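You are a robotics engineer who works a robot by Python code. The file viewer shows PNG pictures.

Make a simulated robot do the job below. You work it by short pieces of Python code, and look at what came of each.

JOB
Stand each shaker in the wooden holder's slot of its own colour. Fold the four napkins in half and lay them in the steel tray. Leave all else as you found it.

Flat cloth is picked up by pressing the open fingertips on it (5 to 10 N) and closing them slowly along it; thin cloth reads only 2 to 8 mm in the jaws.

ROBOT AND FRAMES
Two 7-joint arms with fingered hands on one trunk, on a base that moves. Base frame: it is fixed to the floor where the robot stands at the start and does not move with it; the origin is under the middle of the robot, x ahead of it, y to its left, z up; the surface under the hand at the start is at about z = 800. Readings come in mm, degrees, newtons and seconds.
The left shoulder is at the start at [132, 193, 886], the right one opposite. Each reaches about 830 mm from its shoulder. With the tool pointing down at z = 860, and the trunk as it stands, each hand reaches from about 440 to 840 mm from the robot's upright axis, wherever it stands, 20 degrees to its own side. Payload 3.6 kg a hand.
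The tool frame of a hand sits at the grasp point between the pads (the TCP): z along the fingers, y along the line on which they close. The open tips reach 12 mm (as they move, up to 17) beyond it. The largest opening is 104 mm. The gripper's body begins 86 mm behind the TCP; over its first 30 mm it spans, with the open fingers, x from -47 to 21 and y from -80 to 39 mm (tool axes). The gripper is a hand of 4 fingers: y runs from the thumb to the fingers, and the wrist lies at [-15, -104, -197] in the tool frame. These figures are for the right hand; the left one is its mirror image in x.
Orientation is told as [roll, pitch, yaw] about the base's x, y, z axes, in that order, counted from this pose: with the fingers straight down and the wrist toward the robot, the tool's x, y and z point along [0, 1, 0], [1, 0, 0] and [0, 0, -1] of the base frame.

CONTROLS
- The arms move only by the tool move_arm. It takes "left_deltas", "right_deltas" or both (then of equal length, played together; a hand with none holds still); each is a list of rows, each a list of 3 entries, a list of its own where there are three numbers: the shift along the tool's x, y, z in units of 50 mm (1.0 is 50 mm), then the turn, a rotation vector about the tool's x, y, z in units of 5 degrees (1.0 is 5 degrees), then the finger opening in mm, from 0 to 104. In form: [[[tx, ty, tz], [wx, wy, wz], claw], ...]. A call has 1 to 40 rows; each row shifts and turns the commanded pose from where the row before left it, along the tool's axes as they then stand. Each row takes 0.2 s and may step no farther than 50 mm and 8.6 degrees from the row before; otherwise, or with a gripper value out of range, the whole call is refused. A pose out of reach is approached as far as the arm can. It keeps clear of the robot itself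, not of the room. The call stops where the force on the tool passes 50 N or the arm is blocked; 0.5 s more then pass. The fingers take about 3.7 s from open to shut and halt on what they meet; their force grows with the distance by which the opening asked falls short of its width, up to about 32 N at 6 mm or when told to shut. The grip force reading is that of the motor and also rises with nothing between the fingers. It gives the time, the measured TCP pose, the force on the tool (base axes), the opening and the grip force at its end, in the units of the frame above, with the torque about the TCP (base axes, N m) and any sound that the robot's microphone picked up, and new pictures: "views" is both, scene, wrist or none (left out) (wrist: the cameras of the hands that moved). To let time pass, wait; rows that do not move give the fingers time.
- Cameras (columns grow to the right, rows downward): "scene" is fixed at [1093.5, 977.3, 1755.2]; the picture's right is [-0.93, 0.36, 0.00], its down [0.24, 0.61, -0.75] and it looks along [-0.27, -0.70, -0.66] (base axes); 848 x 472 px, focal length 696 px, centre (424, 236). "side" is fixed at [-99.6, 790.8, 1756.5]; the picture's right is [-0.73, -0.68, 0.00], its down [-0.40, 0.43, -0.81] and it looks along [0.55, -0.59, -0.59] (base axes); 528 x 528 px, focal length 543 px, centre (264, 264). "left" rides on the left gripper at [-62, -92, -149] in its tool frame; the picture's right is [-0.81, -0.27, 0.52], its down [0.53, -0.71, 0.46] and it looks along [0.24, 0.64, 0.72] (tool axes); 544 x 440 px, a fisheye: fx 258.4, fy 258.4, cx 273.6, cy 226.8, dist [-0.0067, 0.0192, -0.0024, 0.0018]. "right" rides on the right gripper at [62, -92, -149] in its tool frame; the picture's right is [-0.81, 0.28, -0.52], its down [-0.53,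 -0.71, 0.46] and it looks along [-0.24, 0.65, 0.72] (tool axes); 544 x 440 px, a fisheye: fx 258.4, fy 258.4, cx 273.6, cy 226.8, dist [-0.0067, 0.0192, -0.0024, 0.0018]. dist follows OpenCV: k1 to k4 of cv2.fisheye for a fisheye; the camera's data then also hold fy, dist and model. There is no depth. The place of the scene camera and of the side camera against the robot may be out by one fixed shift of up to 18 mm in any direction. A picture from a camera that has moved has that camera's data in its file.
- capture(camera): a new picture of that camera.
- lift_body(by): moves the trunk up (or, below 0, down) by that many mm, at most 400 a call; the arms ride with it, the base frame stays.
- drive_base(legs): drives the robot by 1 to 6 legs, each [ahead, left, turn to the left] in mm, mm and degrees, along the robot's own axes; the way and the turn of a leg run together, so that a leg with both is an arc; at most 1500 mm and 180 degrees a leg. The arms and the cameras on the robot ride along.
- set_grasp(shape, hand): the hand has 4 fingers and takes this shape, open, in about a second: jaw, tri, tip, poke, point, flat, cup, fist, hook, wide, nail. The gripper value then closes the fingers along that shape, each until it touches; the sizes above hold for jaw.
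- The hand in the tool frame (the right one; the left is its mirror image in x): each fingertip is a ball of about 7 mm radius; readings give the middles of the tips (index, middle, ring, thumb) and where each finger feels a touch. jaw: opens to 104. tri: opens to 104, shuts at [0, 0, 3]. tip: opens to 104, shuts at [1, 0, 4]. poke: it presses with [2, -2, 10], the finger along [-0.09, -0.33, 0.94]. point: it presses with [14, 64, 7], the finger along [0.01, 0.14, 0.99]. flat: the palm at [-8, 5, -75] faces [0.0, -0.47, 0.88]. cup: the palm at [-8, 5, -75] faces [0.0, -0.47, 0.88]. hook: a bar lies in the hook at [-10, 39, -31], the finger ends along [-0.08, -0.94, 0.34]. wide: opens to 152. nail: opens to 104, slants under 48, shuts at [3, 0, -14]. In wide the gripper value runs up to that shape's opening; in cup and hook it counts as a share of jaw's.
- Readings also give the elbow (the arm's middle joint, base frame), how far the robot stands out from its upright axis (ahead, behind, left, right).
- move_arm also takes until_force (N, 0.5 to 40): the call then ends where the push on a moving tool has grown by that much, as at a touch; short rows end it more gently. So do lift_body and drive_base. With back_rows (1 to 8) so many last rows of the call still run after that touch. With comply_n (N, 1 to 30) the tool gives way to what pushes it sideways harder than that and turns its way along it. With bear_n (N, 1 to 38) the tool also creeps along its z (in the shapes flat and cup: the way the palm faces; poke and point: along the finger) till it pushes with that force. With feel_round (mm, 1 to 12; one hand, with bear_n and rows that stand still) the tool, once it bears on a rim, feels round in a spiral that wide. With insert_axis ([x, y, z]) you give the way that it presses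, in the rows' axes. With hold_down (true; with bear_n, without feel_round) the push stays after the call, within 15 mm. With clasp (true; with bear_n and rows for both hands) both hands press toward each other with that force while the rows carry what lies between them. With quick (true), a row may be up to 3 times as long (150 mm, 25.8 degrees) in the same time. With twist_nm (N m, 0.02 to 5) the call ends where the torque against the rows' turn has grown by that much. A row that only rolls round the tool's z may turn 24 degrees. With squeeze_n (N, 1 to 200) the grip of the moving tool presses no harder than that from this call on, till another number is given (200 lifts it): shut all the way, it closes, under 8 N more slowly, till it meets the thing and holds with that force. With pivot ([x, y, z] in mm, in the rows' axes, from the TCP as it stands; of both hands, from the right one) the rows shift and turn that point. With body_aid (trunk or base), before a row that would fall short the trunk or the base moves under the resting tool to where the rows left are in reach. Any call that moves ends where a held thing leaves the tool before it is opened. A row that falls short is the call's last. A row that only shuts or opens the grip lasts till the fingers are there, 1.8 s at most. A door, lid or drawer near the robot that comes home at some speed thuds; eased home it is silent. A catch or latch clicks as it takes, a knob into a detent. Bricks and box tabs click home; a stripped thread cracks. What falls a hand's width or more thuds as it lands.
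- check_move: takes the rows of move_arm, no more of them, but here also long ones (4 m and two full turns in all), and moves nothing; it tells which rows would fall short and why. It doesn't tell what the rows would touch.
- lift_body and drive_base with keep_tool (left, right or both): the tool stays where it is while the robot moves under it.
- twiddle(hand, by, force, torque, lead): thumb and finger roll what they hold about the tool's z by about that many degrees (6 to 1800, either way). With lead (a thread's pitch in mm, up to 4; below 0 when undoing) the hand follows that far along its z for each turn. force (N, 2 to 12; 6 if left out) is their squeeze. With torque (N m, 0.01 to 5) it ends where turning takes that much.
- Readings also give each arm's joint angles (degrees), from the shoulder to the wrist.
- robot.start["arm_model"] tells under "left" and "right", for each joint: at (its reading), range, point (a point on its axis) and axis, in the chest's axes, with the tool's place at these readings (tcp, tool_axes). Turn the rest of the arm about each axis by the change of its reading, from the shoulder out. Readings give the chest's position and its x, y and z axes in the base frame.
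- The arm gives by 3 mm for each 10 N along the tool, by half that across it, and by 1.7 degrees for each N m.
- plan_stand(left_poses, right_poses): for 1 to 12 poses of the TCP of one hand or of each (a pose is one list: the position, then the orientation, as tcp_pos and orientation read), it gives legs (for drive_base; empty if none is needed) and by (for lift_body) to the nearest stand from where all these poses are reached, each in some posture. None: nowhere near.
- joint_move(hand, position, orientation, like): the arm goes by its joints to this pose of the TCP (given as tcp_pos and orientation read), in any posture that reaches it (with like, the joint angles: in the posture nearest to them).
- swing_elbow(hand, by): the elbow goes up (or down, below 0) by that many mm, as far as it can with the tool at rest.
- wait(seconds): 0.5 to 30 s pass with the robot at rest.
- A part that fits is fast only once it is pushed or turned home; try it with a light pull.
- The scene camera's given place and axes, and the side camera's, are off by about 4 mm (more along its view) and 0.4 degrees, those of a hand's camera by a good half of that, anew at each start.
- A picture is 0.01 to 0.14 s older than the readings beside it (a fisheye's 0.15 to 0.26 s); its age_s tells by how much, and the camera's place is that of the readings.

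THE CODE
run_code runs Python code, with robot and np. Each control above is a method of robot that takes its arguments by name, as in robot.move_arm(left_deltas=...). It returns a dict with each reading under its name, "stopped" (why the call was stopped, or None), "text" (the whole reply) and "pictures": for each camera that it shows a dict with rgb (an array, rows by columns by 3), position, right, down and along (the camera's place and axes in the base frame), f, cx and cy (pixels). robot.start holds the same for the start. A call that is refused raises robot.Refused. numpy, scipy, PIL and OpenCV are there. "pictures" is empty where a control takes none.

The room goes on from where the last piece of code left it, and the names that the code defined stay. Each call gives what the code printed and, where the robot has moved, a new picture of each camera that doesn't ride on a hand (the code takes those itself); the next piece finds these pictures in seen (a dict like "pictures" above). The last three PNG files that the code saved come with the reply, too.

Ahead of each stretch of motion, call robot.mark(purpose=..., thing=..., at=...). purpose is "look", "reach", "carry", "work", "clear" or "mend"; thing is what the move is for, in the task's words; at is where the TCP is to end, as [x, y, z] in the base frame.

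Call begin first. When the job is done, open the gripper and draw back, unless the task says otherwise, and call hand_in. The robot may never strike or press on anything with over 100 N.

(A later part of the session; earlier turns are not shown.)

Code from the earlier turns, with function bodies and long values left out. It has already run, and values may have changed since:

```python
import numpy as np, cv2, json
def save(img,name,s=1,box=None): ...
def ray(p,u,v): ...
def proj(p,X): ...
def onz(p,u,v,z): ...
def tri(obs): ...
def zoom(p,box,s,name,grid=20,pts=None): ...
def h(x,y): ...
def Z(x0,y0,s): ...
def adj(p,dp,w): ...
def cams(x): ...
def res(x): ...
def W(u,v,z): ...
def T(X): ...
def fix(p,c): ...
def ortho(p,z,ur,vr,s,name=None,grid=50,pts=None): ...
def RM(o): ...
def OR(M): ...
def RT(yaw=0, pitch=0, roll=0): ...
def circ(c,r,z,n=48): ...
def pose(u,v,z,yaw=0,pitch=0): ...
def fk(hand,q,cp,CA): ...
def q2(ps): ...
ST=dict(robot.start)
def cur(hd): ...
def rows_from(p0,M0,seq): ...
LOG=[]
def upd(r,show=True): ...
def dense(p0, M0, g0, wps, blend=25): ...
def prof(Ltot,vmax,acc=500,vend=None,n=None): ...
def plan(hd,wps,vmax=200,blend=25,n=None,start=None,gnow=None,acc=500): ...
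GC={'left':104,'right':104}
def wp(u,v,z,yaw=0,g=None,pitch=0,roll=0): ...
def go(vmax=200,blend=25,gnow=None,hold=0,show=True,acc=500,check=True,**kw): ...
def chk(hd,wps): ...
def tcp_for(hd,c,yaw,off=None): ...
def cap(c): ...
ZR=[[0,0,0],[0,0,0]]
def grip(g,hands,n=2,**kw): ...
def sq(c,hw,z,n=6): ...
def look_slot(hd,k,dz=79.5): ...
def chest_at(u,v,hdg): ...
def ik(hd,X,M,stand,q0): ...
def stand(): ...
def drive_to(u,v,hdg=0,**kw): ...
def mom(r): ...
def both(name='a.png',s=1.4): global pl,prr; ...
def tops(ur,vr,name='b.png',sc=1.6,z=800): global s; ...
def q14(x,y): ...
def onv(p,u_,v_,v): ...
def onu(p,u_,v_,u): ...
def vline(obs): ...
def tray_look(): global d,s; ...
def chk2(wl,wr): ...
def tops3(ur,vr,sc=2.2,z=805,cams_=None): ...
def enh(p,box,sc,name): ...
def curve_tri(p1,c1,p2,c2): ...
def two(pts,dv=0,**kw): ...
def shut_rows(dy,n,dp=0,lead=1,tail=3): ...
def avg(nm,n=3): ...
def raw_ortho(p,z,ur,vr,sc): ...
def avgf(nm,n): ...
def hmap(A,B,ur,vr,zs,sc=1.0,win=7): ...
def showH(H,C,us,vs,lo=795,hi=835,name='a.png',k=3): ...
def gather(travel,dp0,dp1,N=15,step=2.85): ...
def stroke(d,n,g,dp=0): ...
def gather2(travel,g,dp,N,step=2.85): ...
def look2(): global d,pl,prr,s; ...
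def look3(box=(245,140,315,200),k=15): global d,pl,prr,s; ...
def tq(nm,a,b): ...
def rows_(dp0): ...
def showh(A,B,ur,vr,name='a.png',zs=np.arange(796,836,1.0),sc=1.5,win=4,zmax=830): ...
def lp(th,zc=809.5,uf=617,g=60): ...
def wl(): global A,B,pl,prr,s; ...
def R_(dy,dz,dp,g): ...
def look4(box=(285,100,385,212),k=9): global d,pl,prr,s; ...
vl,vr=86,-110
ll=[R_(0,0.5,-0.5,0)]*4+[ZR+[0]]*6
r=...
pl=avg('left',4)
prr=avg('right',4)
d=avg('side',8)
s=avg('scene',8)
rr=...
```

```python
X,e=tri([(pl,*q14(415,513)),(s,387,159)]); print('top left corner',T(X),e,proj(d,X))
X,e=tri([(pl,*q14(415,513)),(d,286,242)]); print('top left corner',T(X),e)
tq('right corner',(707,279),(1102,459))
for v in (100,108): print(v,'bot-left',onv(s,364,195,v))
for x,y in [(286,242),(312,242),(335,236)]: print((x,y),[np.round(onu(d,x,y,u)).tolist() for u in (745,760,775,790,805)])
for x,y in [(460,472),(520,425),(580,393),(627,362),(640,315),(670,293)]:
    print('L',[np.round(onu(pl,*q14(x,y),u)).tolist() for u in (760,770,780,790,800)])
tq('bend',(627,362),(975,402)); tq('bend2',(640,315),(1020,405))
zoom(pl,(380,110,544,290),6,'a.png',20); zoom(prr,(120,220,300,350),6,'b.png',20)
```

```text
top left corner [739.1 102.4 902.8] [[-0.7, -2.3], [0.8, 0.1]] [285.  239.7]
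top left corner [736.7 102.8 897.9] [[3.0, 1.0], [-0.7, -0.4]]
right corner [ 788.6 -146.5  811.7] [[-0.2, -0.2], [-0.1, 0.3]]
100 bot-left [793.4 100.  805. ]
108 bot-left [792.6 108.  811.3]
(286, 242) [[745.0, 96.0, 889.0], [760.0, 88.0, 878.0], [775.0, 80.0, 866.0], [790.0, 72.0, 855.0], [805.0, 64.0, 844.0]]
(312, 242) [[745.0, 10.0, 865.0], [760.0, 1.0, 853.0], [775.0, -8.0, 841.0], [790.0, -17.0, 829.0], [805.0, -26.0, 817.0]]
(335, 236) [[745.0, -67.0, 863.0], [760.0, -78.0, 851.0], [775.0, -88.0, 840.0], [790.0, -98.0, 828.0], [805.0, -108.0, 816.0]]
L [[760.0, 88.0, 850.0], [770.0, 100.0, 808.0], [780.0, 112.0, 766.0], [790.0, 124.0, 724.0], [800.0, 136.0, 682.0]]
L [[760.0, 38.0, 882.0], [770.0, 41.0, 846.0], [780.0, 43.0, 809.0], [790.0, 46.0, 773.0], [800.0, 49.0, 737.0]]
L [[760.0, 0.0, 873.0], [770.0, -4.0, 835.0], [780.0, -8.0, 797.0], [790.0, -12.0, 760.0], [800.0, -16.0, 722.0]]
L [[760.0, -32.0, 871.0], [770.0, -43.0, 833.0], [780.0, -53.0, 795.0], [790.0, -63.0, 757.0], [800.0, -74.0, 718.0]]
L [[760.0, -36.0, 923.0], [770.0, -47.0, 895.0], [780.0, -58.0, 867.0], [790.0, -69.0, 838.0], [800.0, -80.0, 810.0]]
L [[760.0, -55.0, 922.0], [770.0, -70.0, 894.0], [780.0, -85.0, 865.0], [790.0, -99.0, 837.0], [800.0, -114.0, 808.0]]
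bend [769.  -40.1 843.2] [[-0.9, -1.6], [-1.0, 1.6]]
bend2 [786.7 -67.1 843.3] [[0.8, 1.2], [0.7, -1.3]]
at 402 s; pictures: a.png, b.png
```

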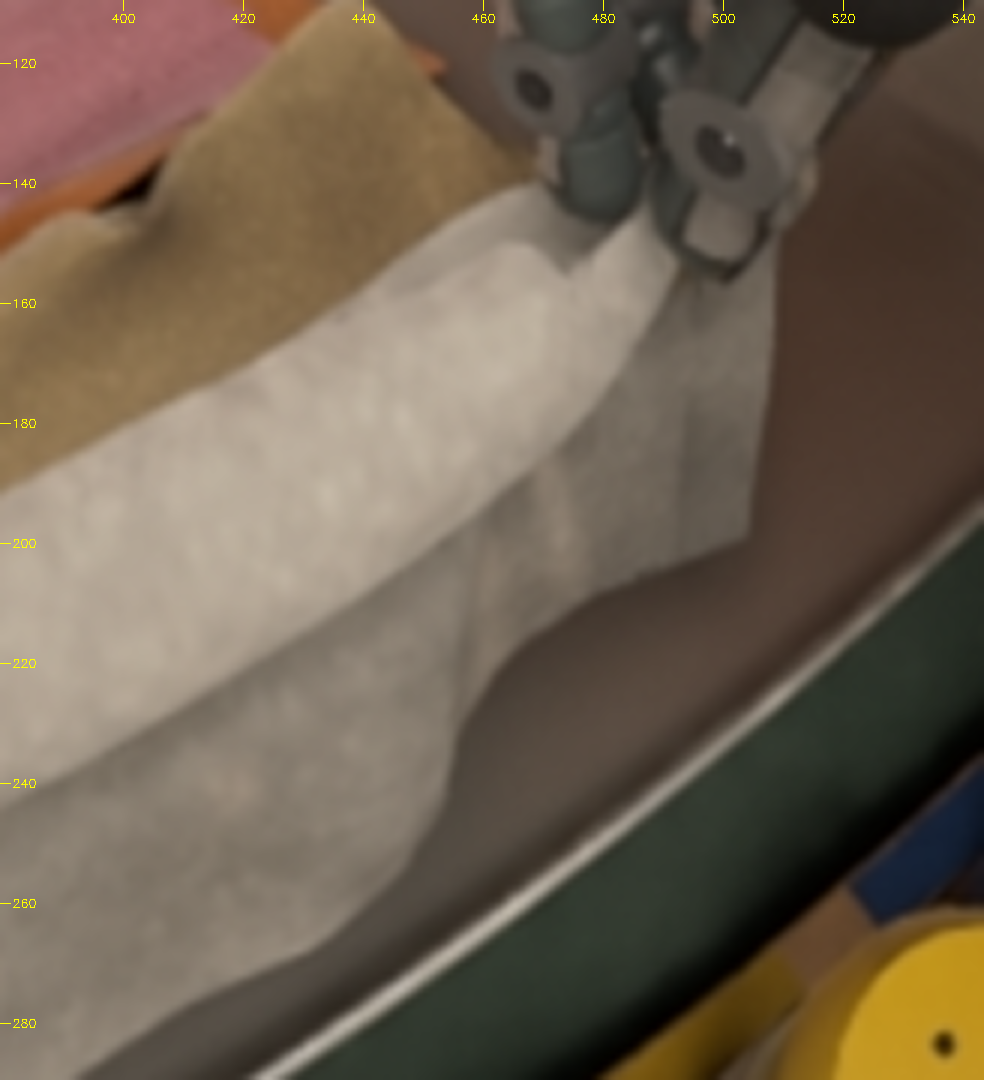

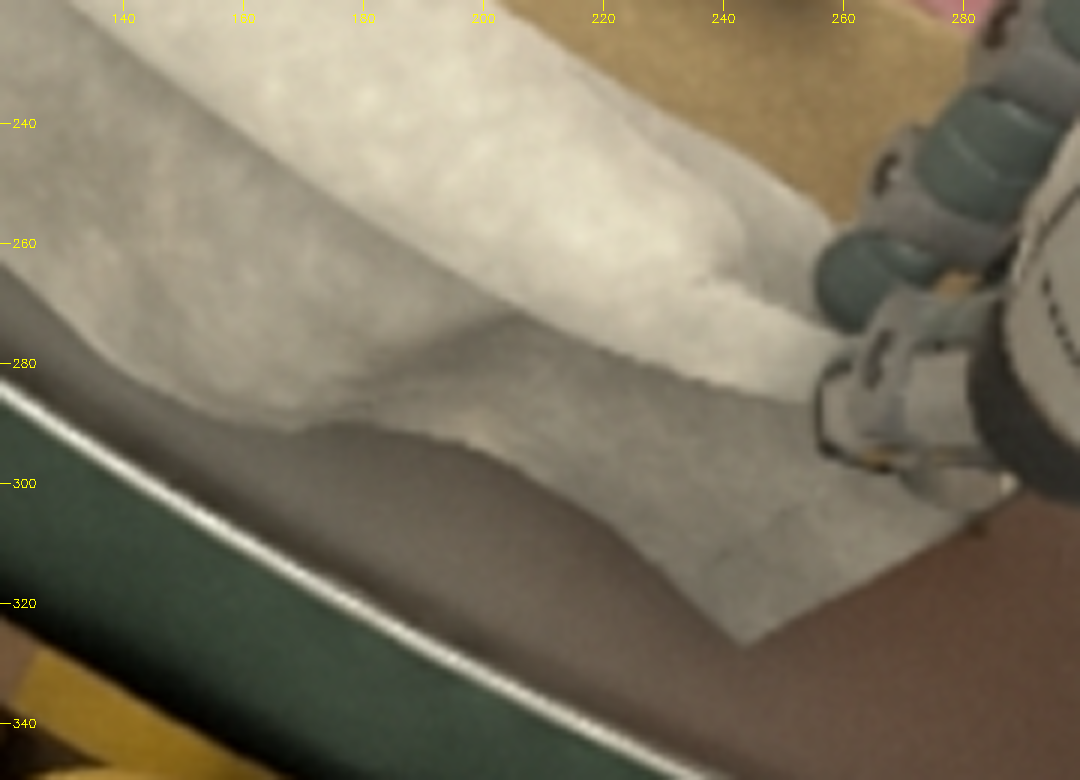

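```python
robot.mark(purpose='carry',thing='white napkin',at=W(878,-12,832).tolist())
vl=84
Lp=[(803,910,0),(813,892,3),(845,860,16),(865,838,30),(872,829,36)]
Rp=[(802,914,0),(813,896,3),(850,864,16),(875,843,30),(885,834,36)]
r=go(left=[wp(u,vl,z,0,0,p) for u,z,p in Lp],right=[wp(u,vr,z,0,0,p) for u,z,p in Rp],vmax=70,blend=8,hold=1); mom(r)
look4()
```

```text
t 405.9 stopped: None
  left T [871.2  84.  829.3] rpy [-0.5 35.8 -0.2] w 0.0 gf 29.8 F [ 0.2 -1.3 -0.5] q [124, 18, -80, 55, 82, -95, 37] el [ 655.   249.8 1023. ]
  right T [ 884.2 -110.2  834.6] rpy [-0.1 35.7  0. ] w 0.0 gf 29.4 F [-0.5  0.4 -0.3] q [124, 15, -78, 48, -100, 96, -148] el [ 657.5 -254.4 1025. ]
   left Fz -0.5 Mu,Mv [0.119, 0.025] touch None tips [[-7.2, 5.7, 5.5], [13.3, 5.1, 5.4], [27.9, 0.5, 0.5], [0.7, -5.5, 3.5]]
   right Fz -0.3 Mu,Mv [-0.003, -0.076] touch None tips [[5.1, 3.4, 4.4], [-11.8, 2.4, 5.7], [-27.7, -0.7, -0.2], [0.3, -9.5, 4.8]]
at 406 s; pictures: scene, side, b.png, c.png, a.png
```

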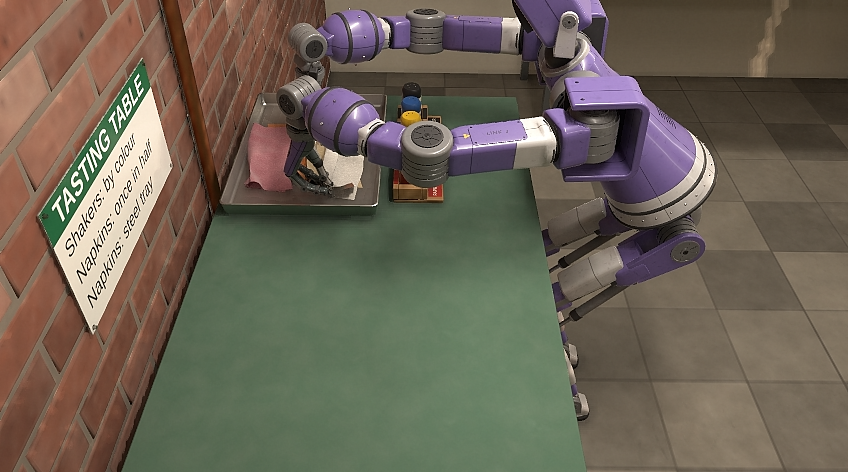

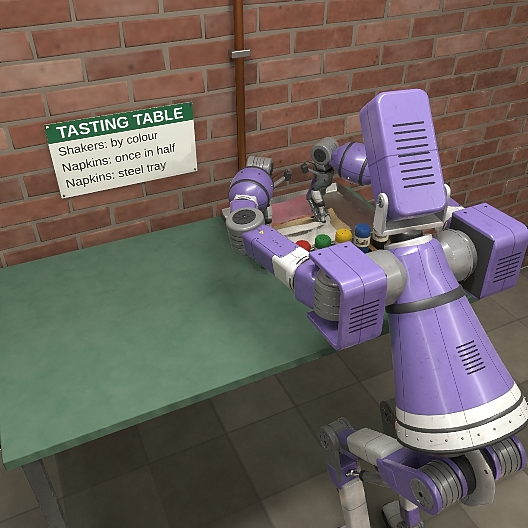

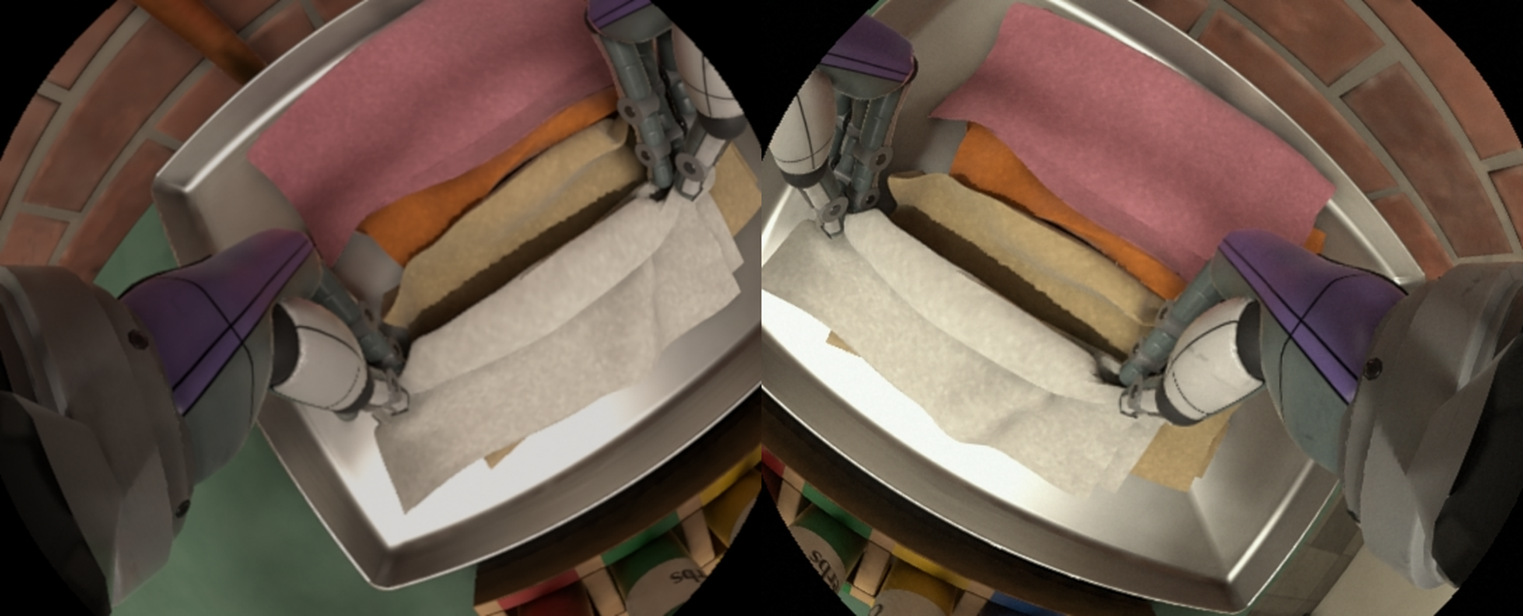

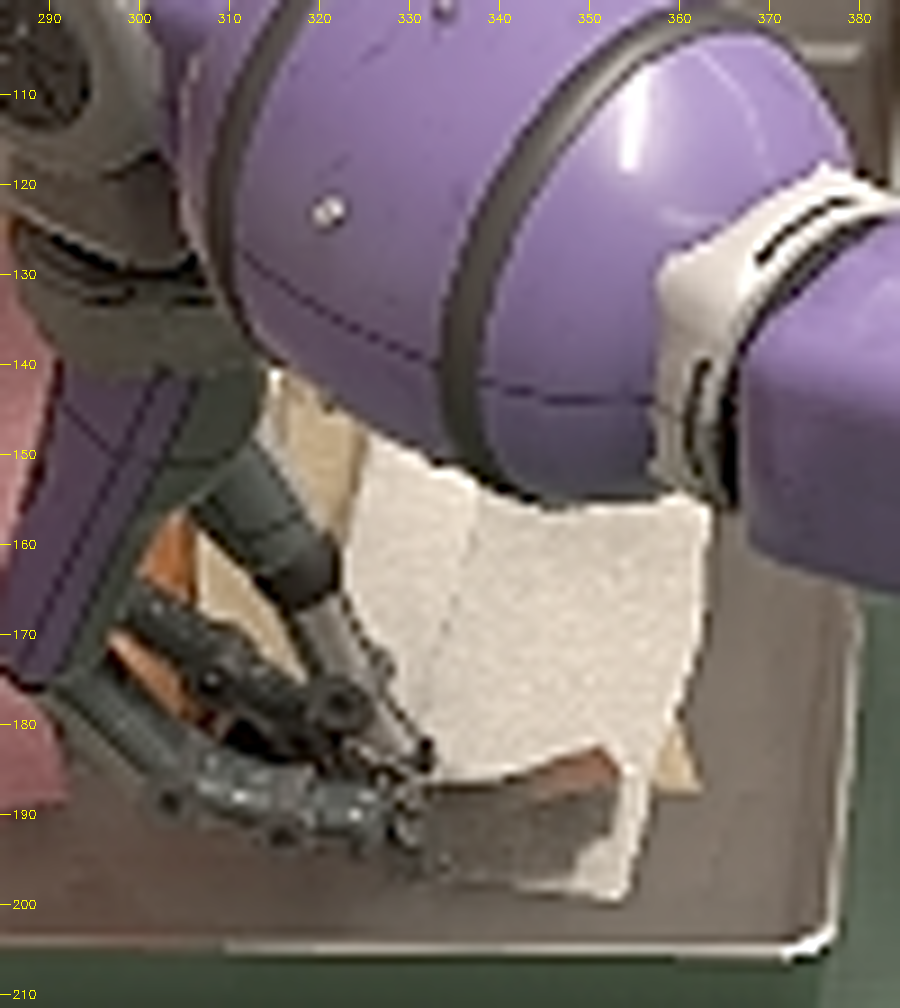

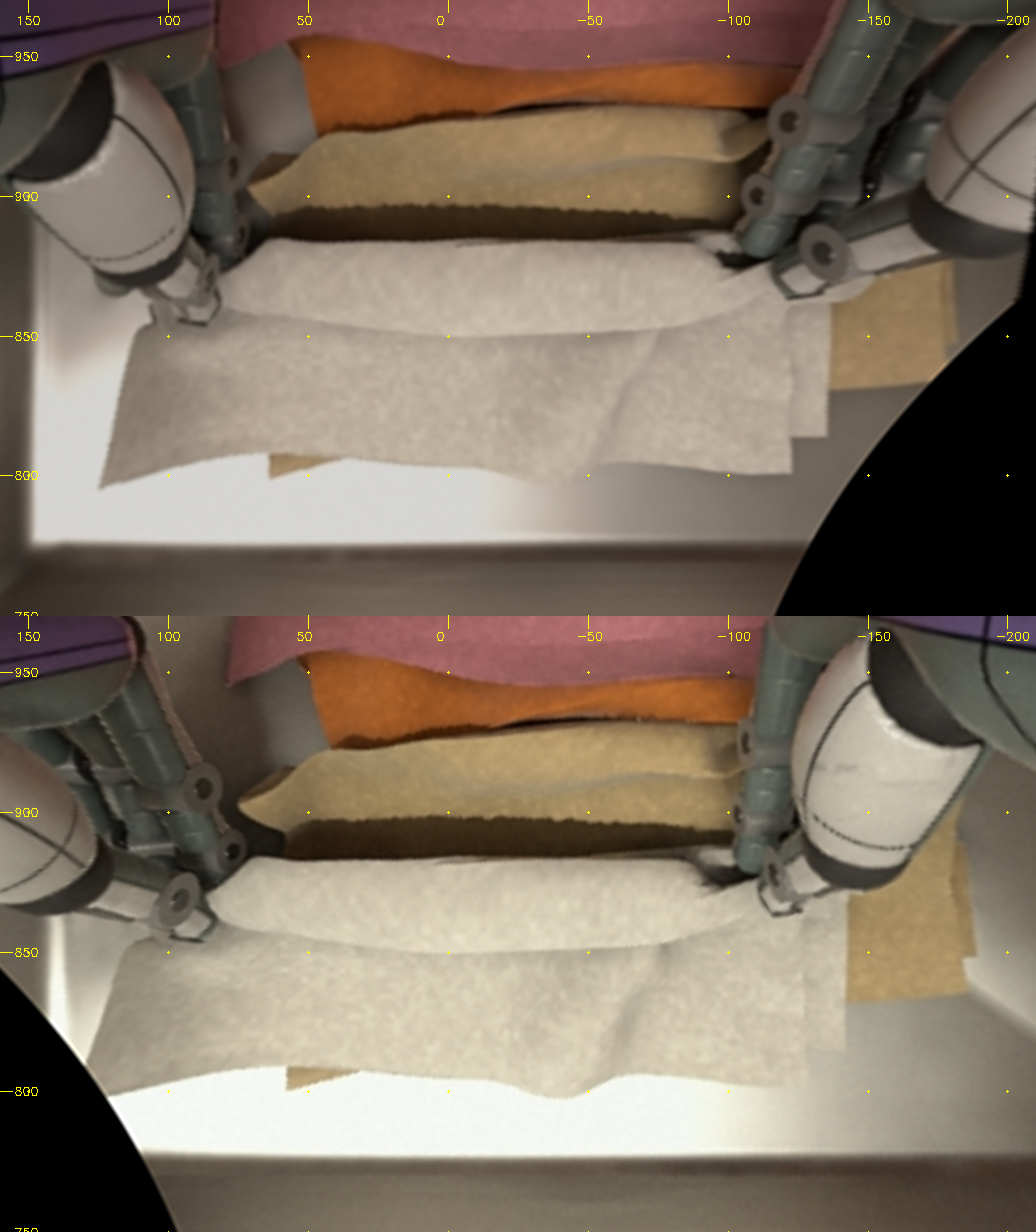

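```python
for e in LOG:
    t=e.get('time')
    if t and 150<t<218 and 'left_tcp_pos' in e:
        print(t,str(e['stopped'])[:12],*[(np.round(T(e[h+'_tcp_pos'])).astype(int).tolist(),round(e[h+'_orientation'][1],1),e[h+'_width'],round(e[h+'_gripper_force']),round(e[h+'_contact_force'][2],1)) for h in('left','right')])
```

```text
151.4 None ([946, 30, 823], -10.1, 0.0, 30, 1.0) ([913, -139, 816], -0.5, 84.9, 0, 7.1)
154.9 None ([946, 31, 823], -10.1, 0.0, 30, 0.8) ([945, -160, 818], 1.1, 31.2, 0, 1.9)
157.7 None ([946, 30, 823], -10.1, 0.0, 30, 0.8) ([944, -160, 820], 0.4, 0.0, 32, 1.4)
160.6 None ([946, 30, 985], -10.1, 0.0, 30, 0.3) ([944, -161, 985], -10.2, 0.0, 32, -0.1)
166.6 None ([959, 30, 916], -25.7, 0.0, 30, 0.6) ([958, -160, 916], -26.1, 0.0, 32, 0.3)
168.8 None ([927, 30, 860], -14.0, 0.0, 30, 0.5) ([928, -161, 861], -13.9, 0.0, 32, 0.2)
171.3 None ([1044, 30, 828], -10.3, 0.0, 30, 0.5) ([1044, -160, 827], -10.1, 0.0, 32, 0.1)
172.8 None ([1039, 30, 828], -9.9, 24.5, 0, 0.6) ([1039, -161, 828], -10.2, 21.1, 0, 0.0)
175.3 None ([962, 29, 864], 0.1, 35.9, 0, 0.4) ([962, -160, 864], 0.3, 36.1, 0, -0.1)
176.6 None ([961, 30, 819], 1.0, 33.8, 0, 0.2) ([971, -160, 820], 1.0, 33.6, 0, 0.1)
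178.1 None ([962, 30, 817], 0.4, 33.8, 0, 5.6) ([971, -160, 818], 0.5, 34.0, 0, 5.4)
179.4 None ([961, 30, 817], -0.8, 31.2, 0, 7.4) ([970, -160, 818], -1.0, 30.8, 0, 7.6)
181.7 None ([946, 29, 817], -0.5, 0.0, 30, 6.0) ([955, -159, 818], -0.9, 0.0, 32, 7.8)
184.8 None ([951, 29, 1071], 0.2, 0.0, 30, 0.2) ([952, -159, 1070], 0.3, 0.0, 32, -0.2)
189.3 None ([832, 30, 822], -0.1, 0.0, 30, 0.5) ([832, -158, 823], -0.1, 0.0, 32, 0.3)
190.6 None ([832, 30, 822], 0.0, 14.6, 0, 0.4) ([833, -159, 823], 0.0, 16.7, 0, 0.1)
192.5 None ([925, 29, 865], 0.1, 33.6, 0, 0.2) ([925, -160, 865], 0.2, 35.0, 0, 0.1)
193.7 None ([908, 28, 819], -0.4, 35.3, 0, 0.5) ([908, -162, 818], -0.4, 37.0, 0, 0.2)
195.0 None ([908, 28, 816], -0.4, 37.2, 0, 6.9) ([908, -162, 817], -0.4, 38.2, 0, 6.5)
199.2 None ([891, 28, 816], -0.3, 0.0, 30, 7.4) ([892, -162, 818], -0.3, 0.0, 32, 7.2)
201.4 None ([906, 29, 972], 3.2, 0.0, 30, 0.0) ([905, -162, 973], 3.2, 0.0, 32, -0.2)
204.4 None ([1040, 27, 944], -23.7, 0.0, 31, 0.7) ([1040, -162, 944], -23.7, 0.0, 32, 0.0)
207.7 None ([949, 29, 838], -16.9, 0.0, 30, 1.0) ([949, -161, 838], -17.2, 0.0, 32, 0.4)
208.7 None ([934, 28, 823], -15.2, 0.0, 30, 1.4) ([929, -162, 823], -14.9, 0.0, 32, 0.4)
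209.9 None ([934, 28, 823], -15.2, 22.8, 0, 0.6) ([929, -162, 824], -14.9, 23.9, 0, 0.1)
211.5 None ([935, 27, 900], -5.0, 36.5, 0, 0.4) ([935, -162, 900], -5.1, 38.4, 0, -0.2)
213.3 None ([898, 21, 821], 0.0, 36.5, 0, 0.4) ([935, -162, 900], -5.2, 38.4, 0, -0.1)
214.7 None ([908, 42, 905], 0.1, 36.5, 0, 0.0) ([908, -142, 904], 0.3, 38.4, 0, 0.0)
at 406 s; pictures: none, as the robot has not moved
```

```python
def th(tu,v,tz,p,g):
    t=np.radians(p); y=g/2+8
    return wp(tu+y*np.cos(t)+3*np.sin(t),v,tz-y*np.sin(t)+3*np.cos(t),0,g,p)
robot.mark(purpose='work',thing='white napkin',at=W(895,-12,826).tolist())
r=go(left=[th(874,vl,828,24,0),th(880,vl,820,10,0)],right=[th(884,vr,834,24,0),th(888,vr,826,8,0)],vmax=70,blend=6,show=False)
r=go(left=[th(880,vl,819.5,5,22),th(880,vl,819,-2,45)],right=[th(888,vr,825.5,1,22),th(888,vr,825,-8,45)],vmax=20,blend=4); mom(r)
look4()
```

```text
t 413.7 stopped: None
  left T [910.1  84.8 820.9] rpy [-0.1 -1.6  0.1] w 44.1 gf 0.0 F [ 0.2 -0.6  0.1] q [120, 33, -85, 92, 51, -72, 63] el [ 624.8  330.3 1008. ]
  right T [ 918.7 -110.6  831.6] rpy [ 0.1 -7.9 -0.1] w 44.6 gf 0.0 F [-0.6  0.1 -0.1] q [117, 35, -82, 96, -137, 72, -115] el [ 616.3 -358.4  996. ]
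   left Fz 0.1 Mu,Mv [0.078, 0.02] touch None tips [[-5.9, 28.7, 4.4], [11.2, 28.9, 3.6], [27.9, 29.9, 1.0], [0.1, -29.6, 2.8]]
   right Fz -0.1 Mu,Mv [-0.029, -0.065] touch None tips [[6.3, 29.9, 3.9], [-10.4, 29.8, 3.9], [-27.2, 28.7, -0.2], [-0.7, -29.2, 3.0]]
at 414 s; pictures: scene, side, b.png, c.png, a.png
```

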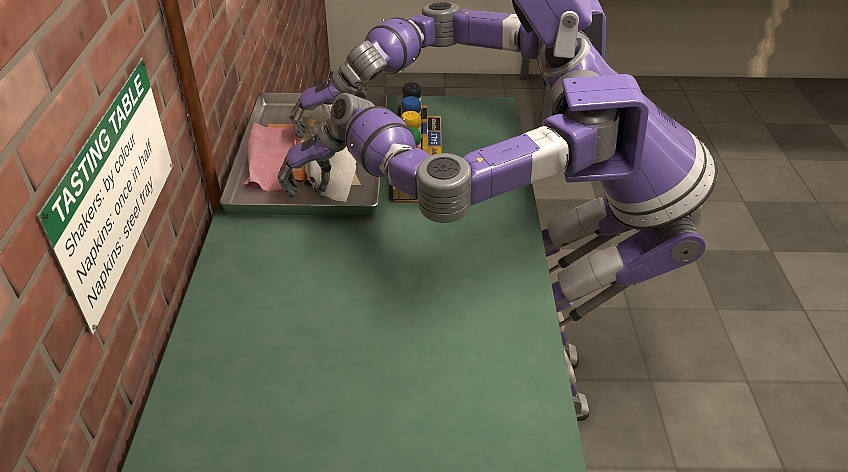

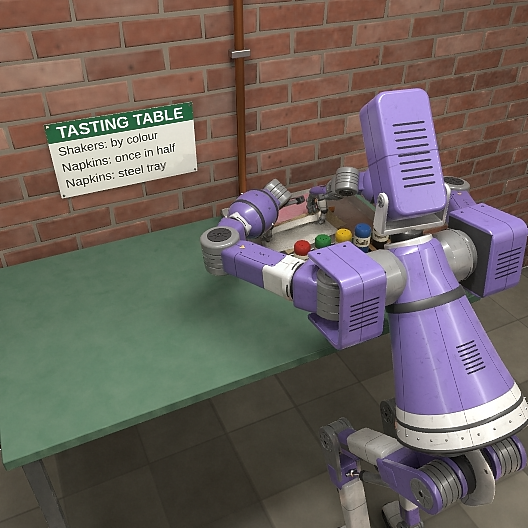

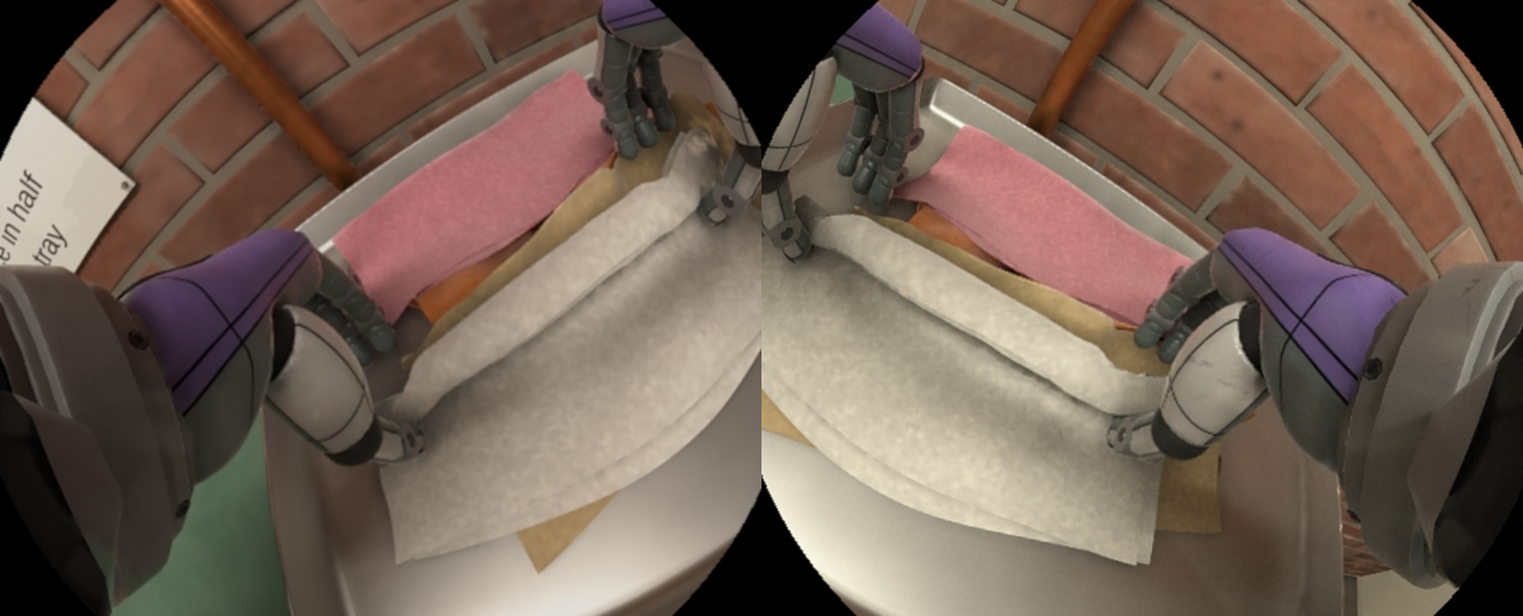

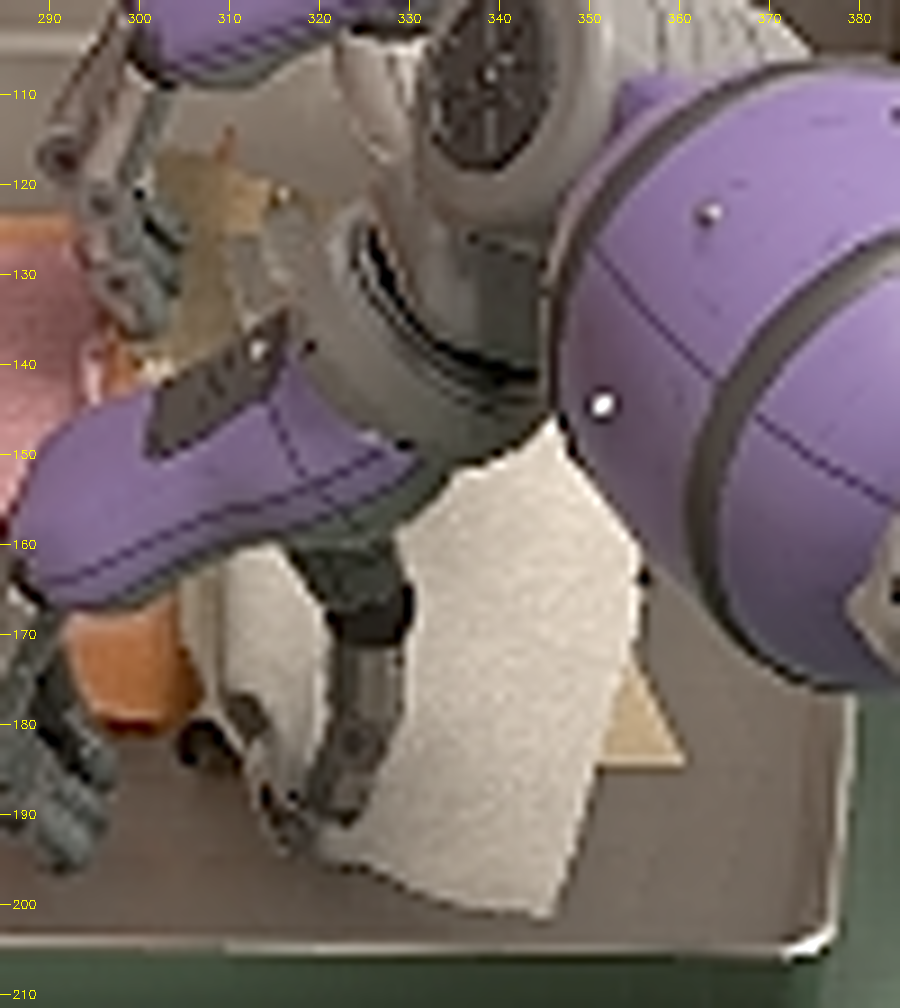

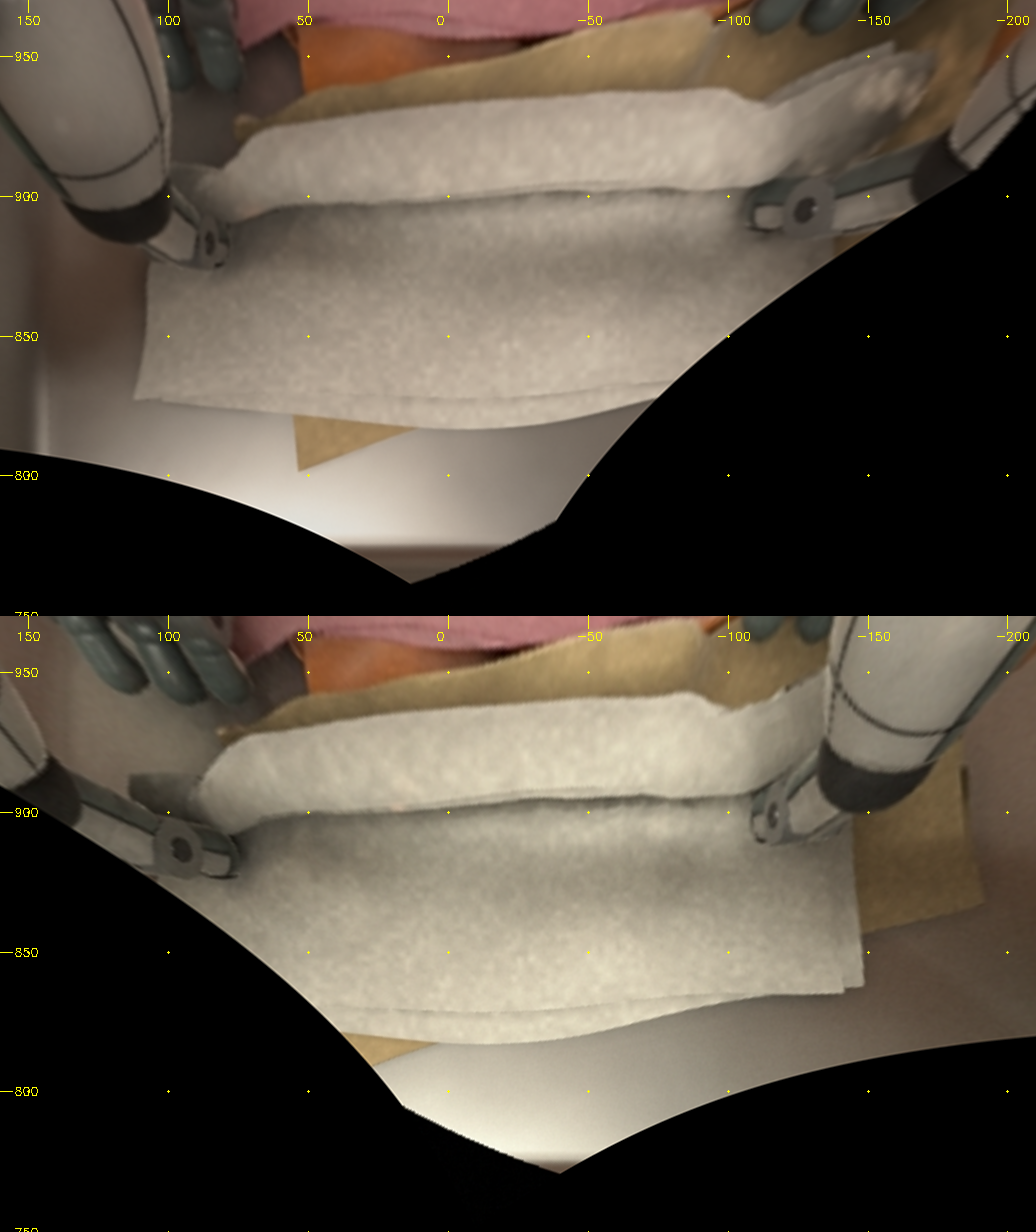

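```python
vl,vr=66,-104
robot.mark(purpose='mend',thing='white napkin',at=W(862,-19,822).tolist())
r=go(left=[th(876,82,850,-8,40),th(858,72,858,-10,18),th(848,vl,845,-10,10),th(848,vl,821,-10,10)],right=[th(884,-109,858,-10,40),th(864,-106,864,-10,18),th(854,vr,850,-10,10),th(854,vr,825,-10,10)],vmax=55,blend=8)
look4()
r=upd(robot.move_arm(left_deltas=[ZR+[10]]*5,right_deltas=[ZR+[10]]*5,bear_n=2.5)); mom(r)
```

```text
t 416.4 stopped: None
  left T [860.1  65.5 826.6] rpy [  0. -10.   0.] w 11.2 gf 0.0 F [ 0.3 -0.3  0.5] q [118, 37, -86, 111, 38, -79, 78] el [613.5 348.4 999. ]
  right T [ 865.6 -104.1  830.1] rpy [ -0.4 -10.   -0.1] w 8.4 gf 0.1 F [-0.3  0.1 -0.1] q [116, 40, -82, 110, -142, 79, -107] el [ 603.7 -378.3  991. ]
t 417.8 stopped: None
  left T [861.1  65.7 822.4] rpy [  0. -10.   0.] w 10.8 gf 0.1 F [ 0.3 -0.3  0.8] q [118, 37, -86, 110, 38, -78, 78] el [613.4 348.4 997. ]
  right T [ 866.6 -104.1  825.2] rpy [ -0.4 -10.   -0.1] w 8.7 gf 0.0 F [-0.4  0.3 -0.2] q [115, 40, -83, 110, -142, 78, -107] el [ 603.3 -377.4  989. ]
   left Fz 0.8 Mu,Mv [0.053, 0.085] touch None tips [[-5.6, 11.9, 4.2], [11.2, 11.8, 3.9], [28.2, 13.2, 1.3], [0.3, -13.3, 3.0]]
   right Fz -0.2 Mu,Mv [-0.038, -0.068] touch None tips [[5.8, 12.0, 3.5], [-10.7, 11.2, 3.8], [-28.4, 12.3, -0.2], [0.4, -12.9, 3.2]]
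at 418 s; pictures: scene, side, b.png, c.png, a.png
```

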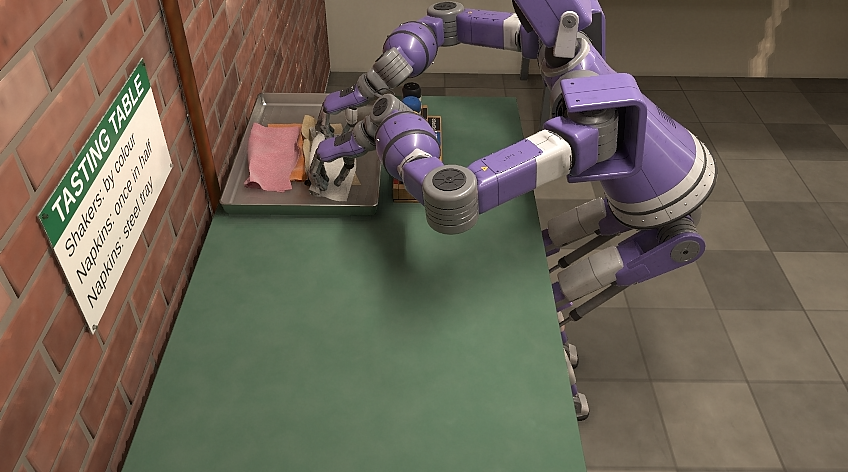

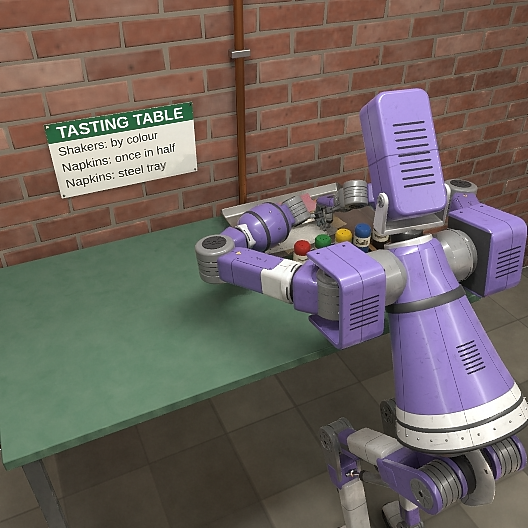

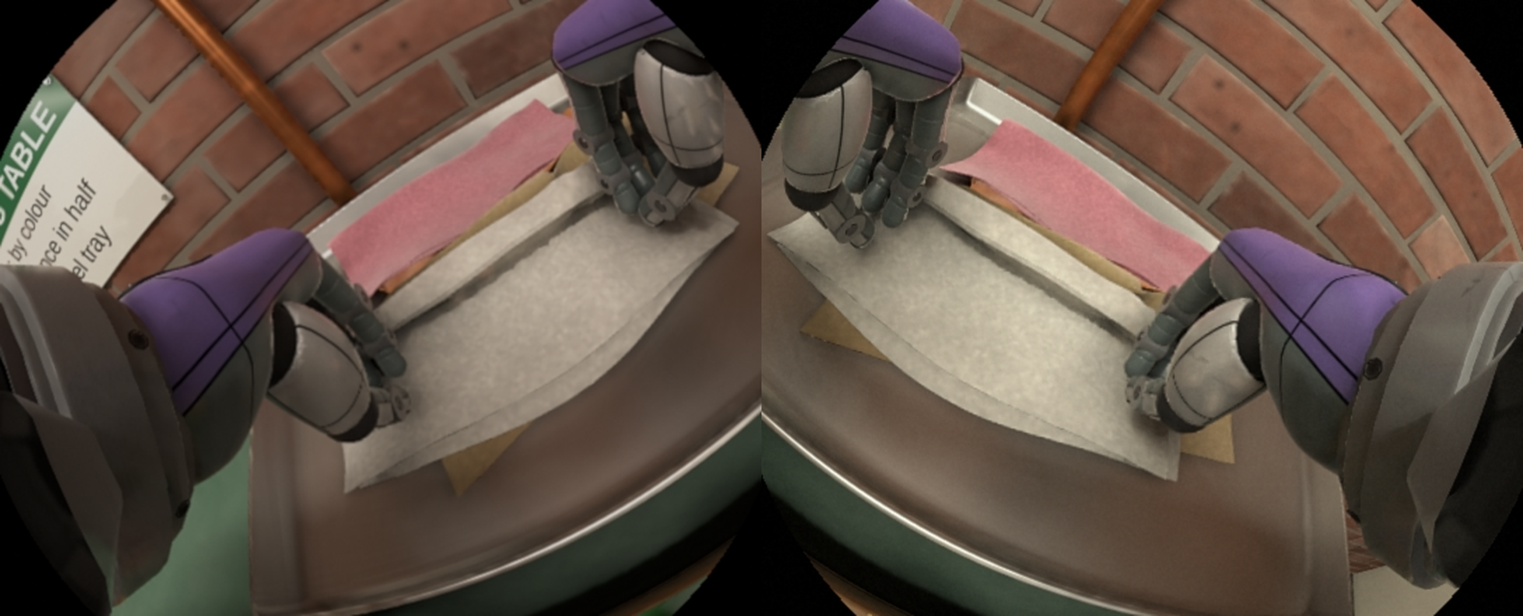

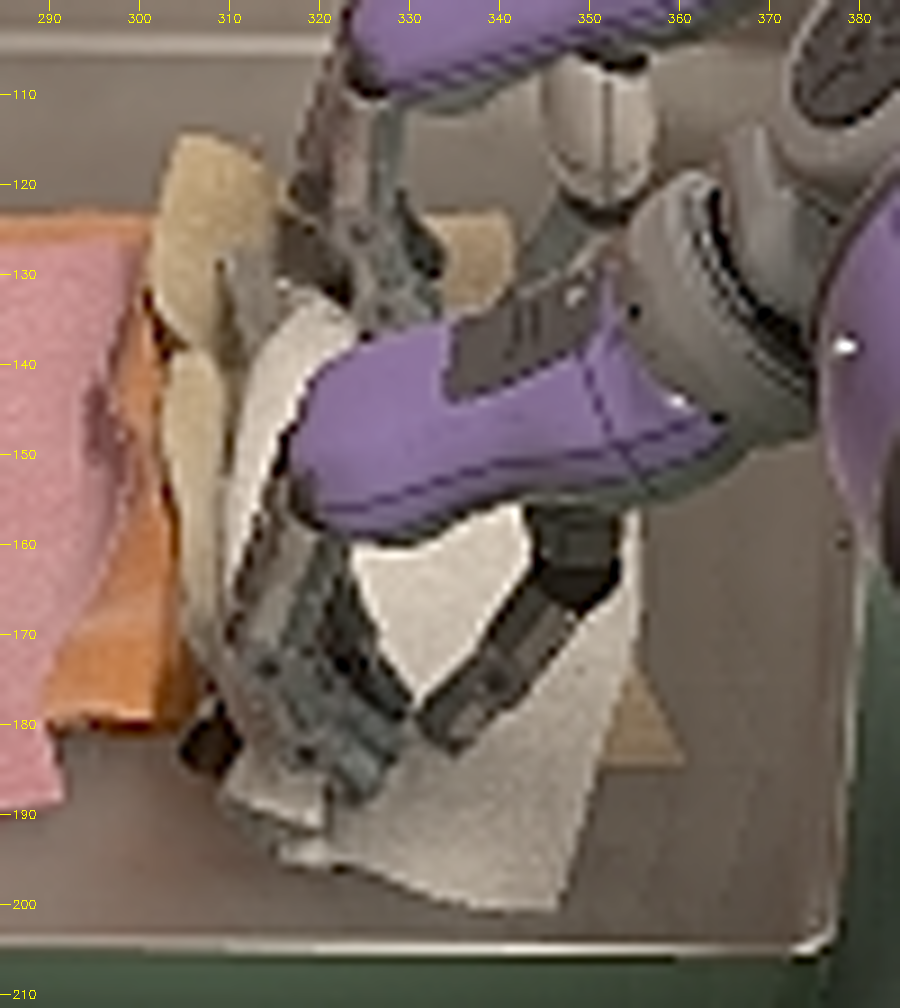

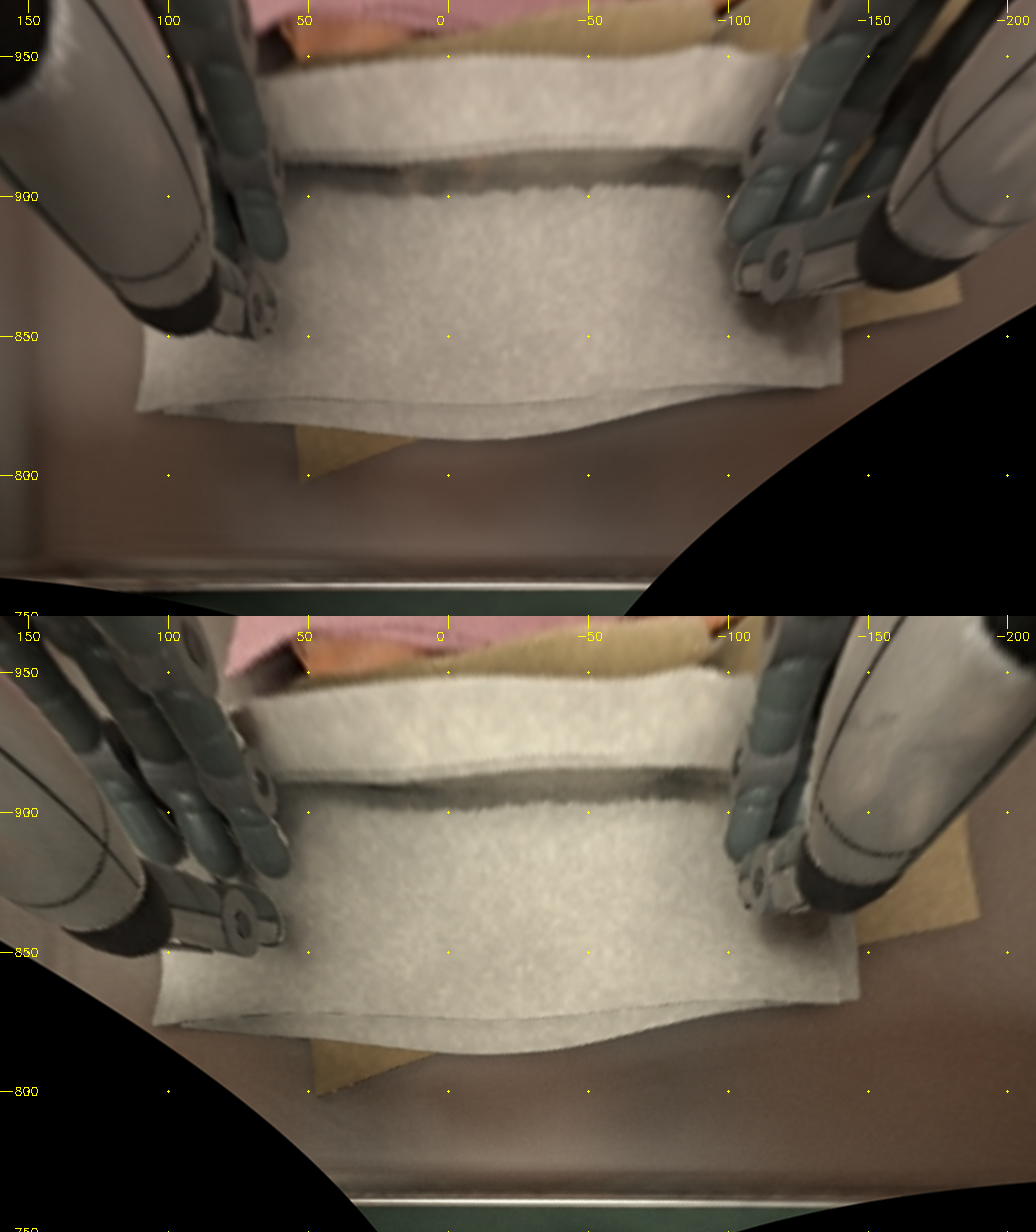

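```python
robot.mark(purpose='work',thing='white napkin',at=W(862,-19,819).tolist())
r=upd(robot.move_arm(left_deltas=[R_(0,0.6,0,10)]*3+[ZR+[10]]*3,right_deltas=[R_(0,0.9,0,10)]*3+[ZR+[10]]*3,bear_n=3)); mom(r)
```

```text
t 419.2 stopped: None
  left T [861.4  65.6 819.4] rpy [  0. -10.   0.] w 9.3 gf 0.1 F [ 0.1 -0.4  3.7] q [118, 37, -86, 110, 37, -78, 78] el [612.6 348.1 995. ]
  right T [ 867.  -103.9  820.9] rpy [-0.4 -9.9 -0.1] w 10.1 gf 0.1 F [-0.3 -0.1  2.4] q [115, 39, -83, 110, -143, 78, -106] el [ 603.3 -377.4  986. ]
   left Fz 3.7 Mu,Mv [0.076, 0.137] touch None tips [[-5.6, 11.9, 4.2], [11.2, 11.8, 3.9], [28.2, 13.2, 1.3], [-0.1, -12.1, 2.9]]
   right Fz 2.4 Mu,Mv [-0.047, -0.018] touch None tips [[5.8, 12.0, 3.5], [-10.7, 11.2, 3.8], [-28.4, 12.3, -0.2], [-0.3, -12.1, 2.5]]
at 419 s; pictures: scene, side
```

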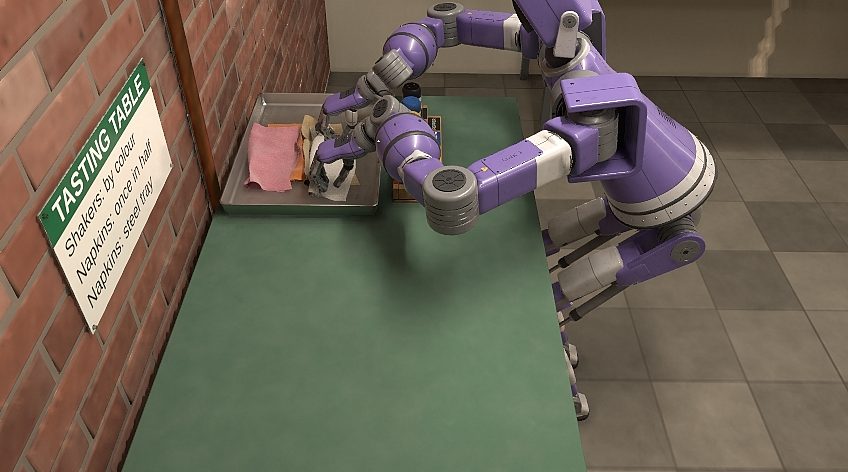

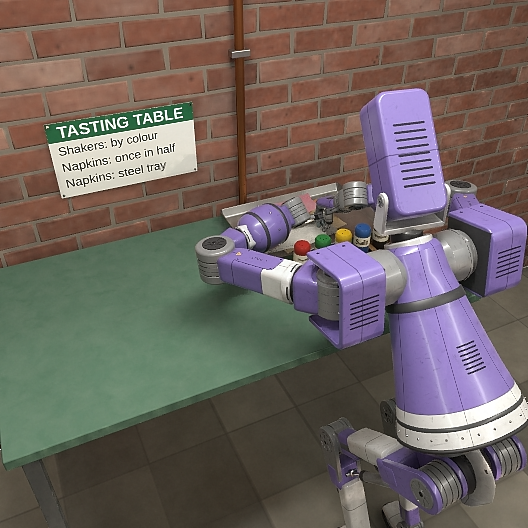

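```python
def thumb_of(hd,g):
    P=T(ST[hd+'_tcp_pos']); p=ST[hd+'_orientation'][1]; t=np.radians(p); y=g/2+8
    return P[0]-y*np.cos(t)-3*np.sin(t),P[1],P[2]+y*np.sin(t)-3*np.cos(t)
TH={h_:thumb_of(h_,10) for h_ in('left','right')}; print(TH)
def spread(hd,gs,diff):
    tu,v,tz=TH[hd]; seq=[]
    for g,df in zip(gs,diff):
        p=-np.degrees(np.arcsin((df+0.8)/(g+15)))-max(0,(g-40)/60)
        seq.append(th(tu,v,tz,p,g))
    p0,M0=cur(hd)
    return rows_from(p0,M0,seq)
gs=np.arange(15,61,5.)
ll=spread('left',gs,np.linspace(3.5,3.5,len(gs))); rr=spread('right',gs,np.linspace(3.7,6,len(gs)))
robot.mark(purpose='work',thing='white napkin',at=W(890,-19,821).tolist())
r=upd(robot.move_arm(left_deltas=ll,right_deltas=rr)); GC['left']=GC['right']=60; mom(r)
look4()
```

```text
{'left': (np.float64(849.0783924803752), np.float64(65.63054709963122), np.float64(814.1881504312933)), 'right': (np.float64(854.7552755994337), np.float64(-103.88546939956944), np.float64(815.7095937179033))}
t 421.7 stopped: None
  left T [886.6  65.8 819.2] rpy [ 0.1 -3.5  0.2] w 62.1 gf 18.8 F [-0.5 -0.6  4.5] q [119, 33, -84, 99, 47, -76, 69] el [ 623.9  329.9 1001. ]
  right T [ 891.8 -103.4  822.4] rpy [ 0.4 -5.6  0.2] w 60.6 gf 20.3 F [-1.1 -0.1  3.2] q [116, 36, -82, 100, -136, 75, -113] el [ 613.1 -363.9  992. ]
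   left Fz 4.5 Mu,Mv [0.073, 0.254] touch None tips [[-5.1, 33.8, 4.2], [10.4, 35.3, 4.1], [28.7, 35.1, -0.4], [-0.3, -41.4, 2.4]]
   right Fz 3.2 Mu,Mv [0.005, 0.098] touch None tips [[5.5, 36.8, 4.4], [-10.9, 35.1, 4.3], [-28.3, 36.0, 0.4], [-0.2, -39.8, 2.8]]
at 423 s; pictures: scene, side, b.png, c.png, a.png
```

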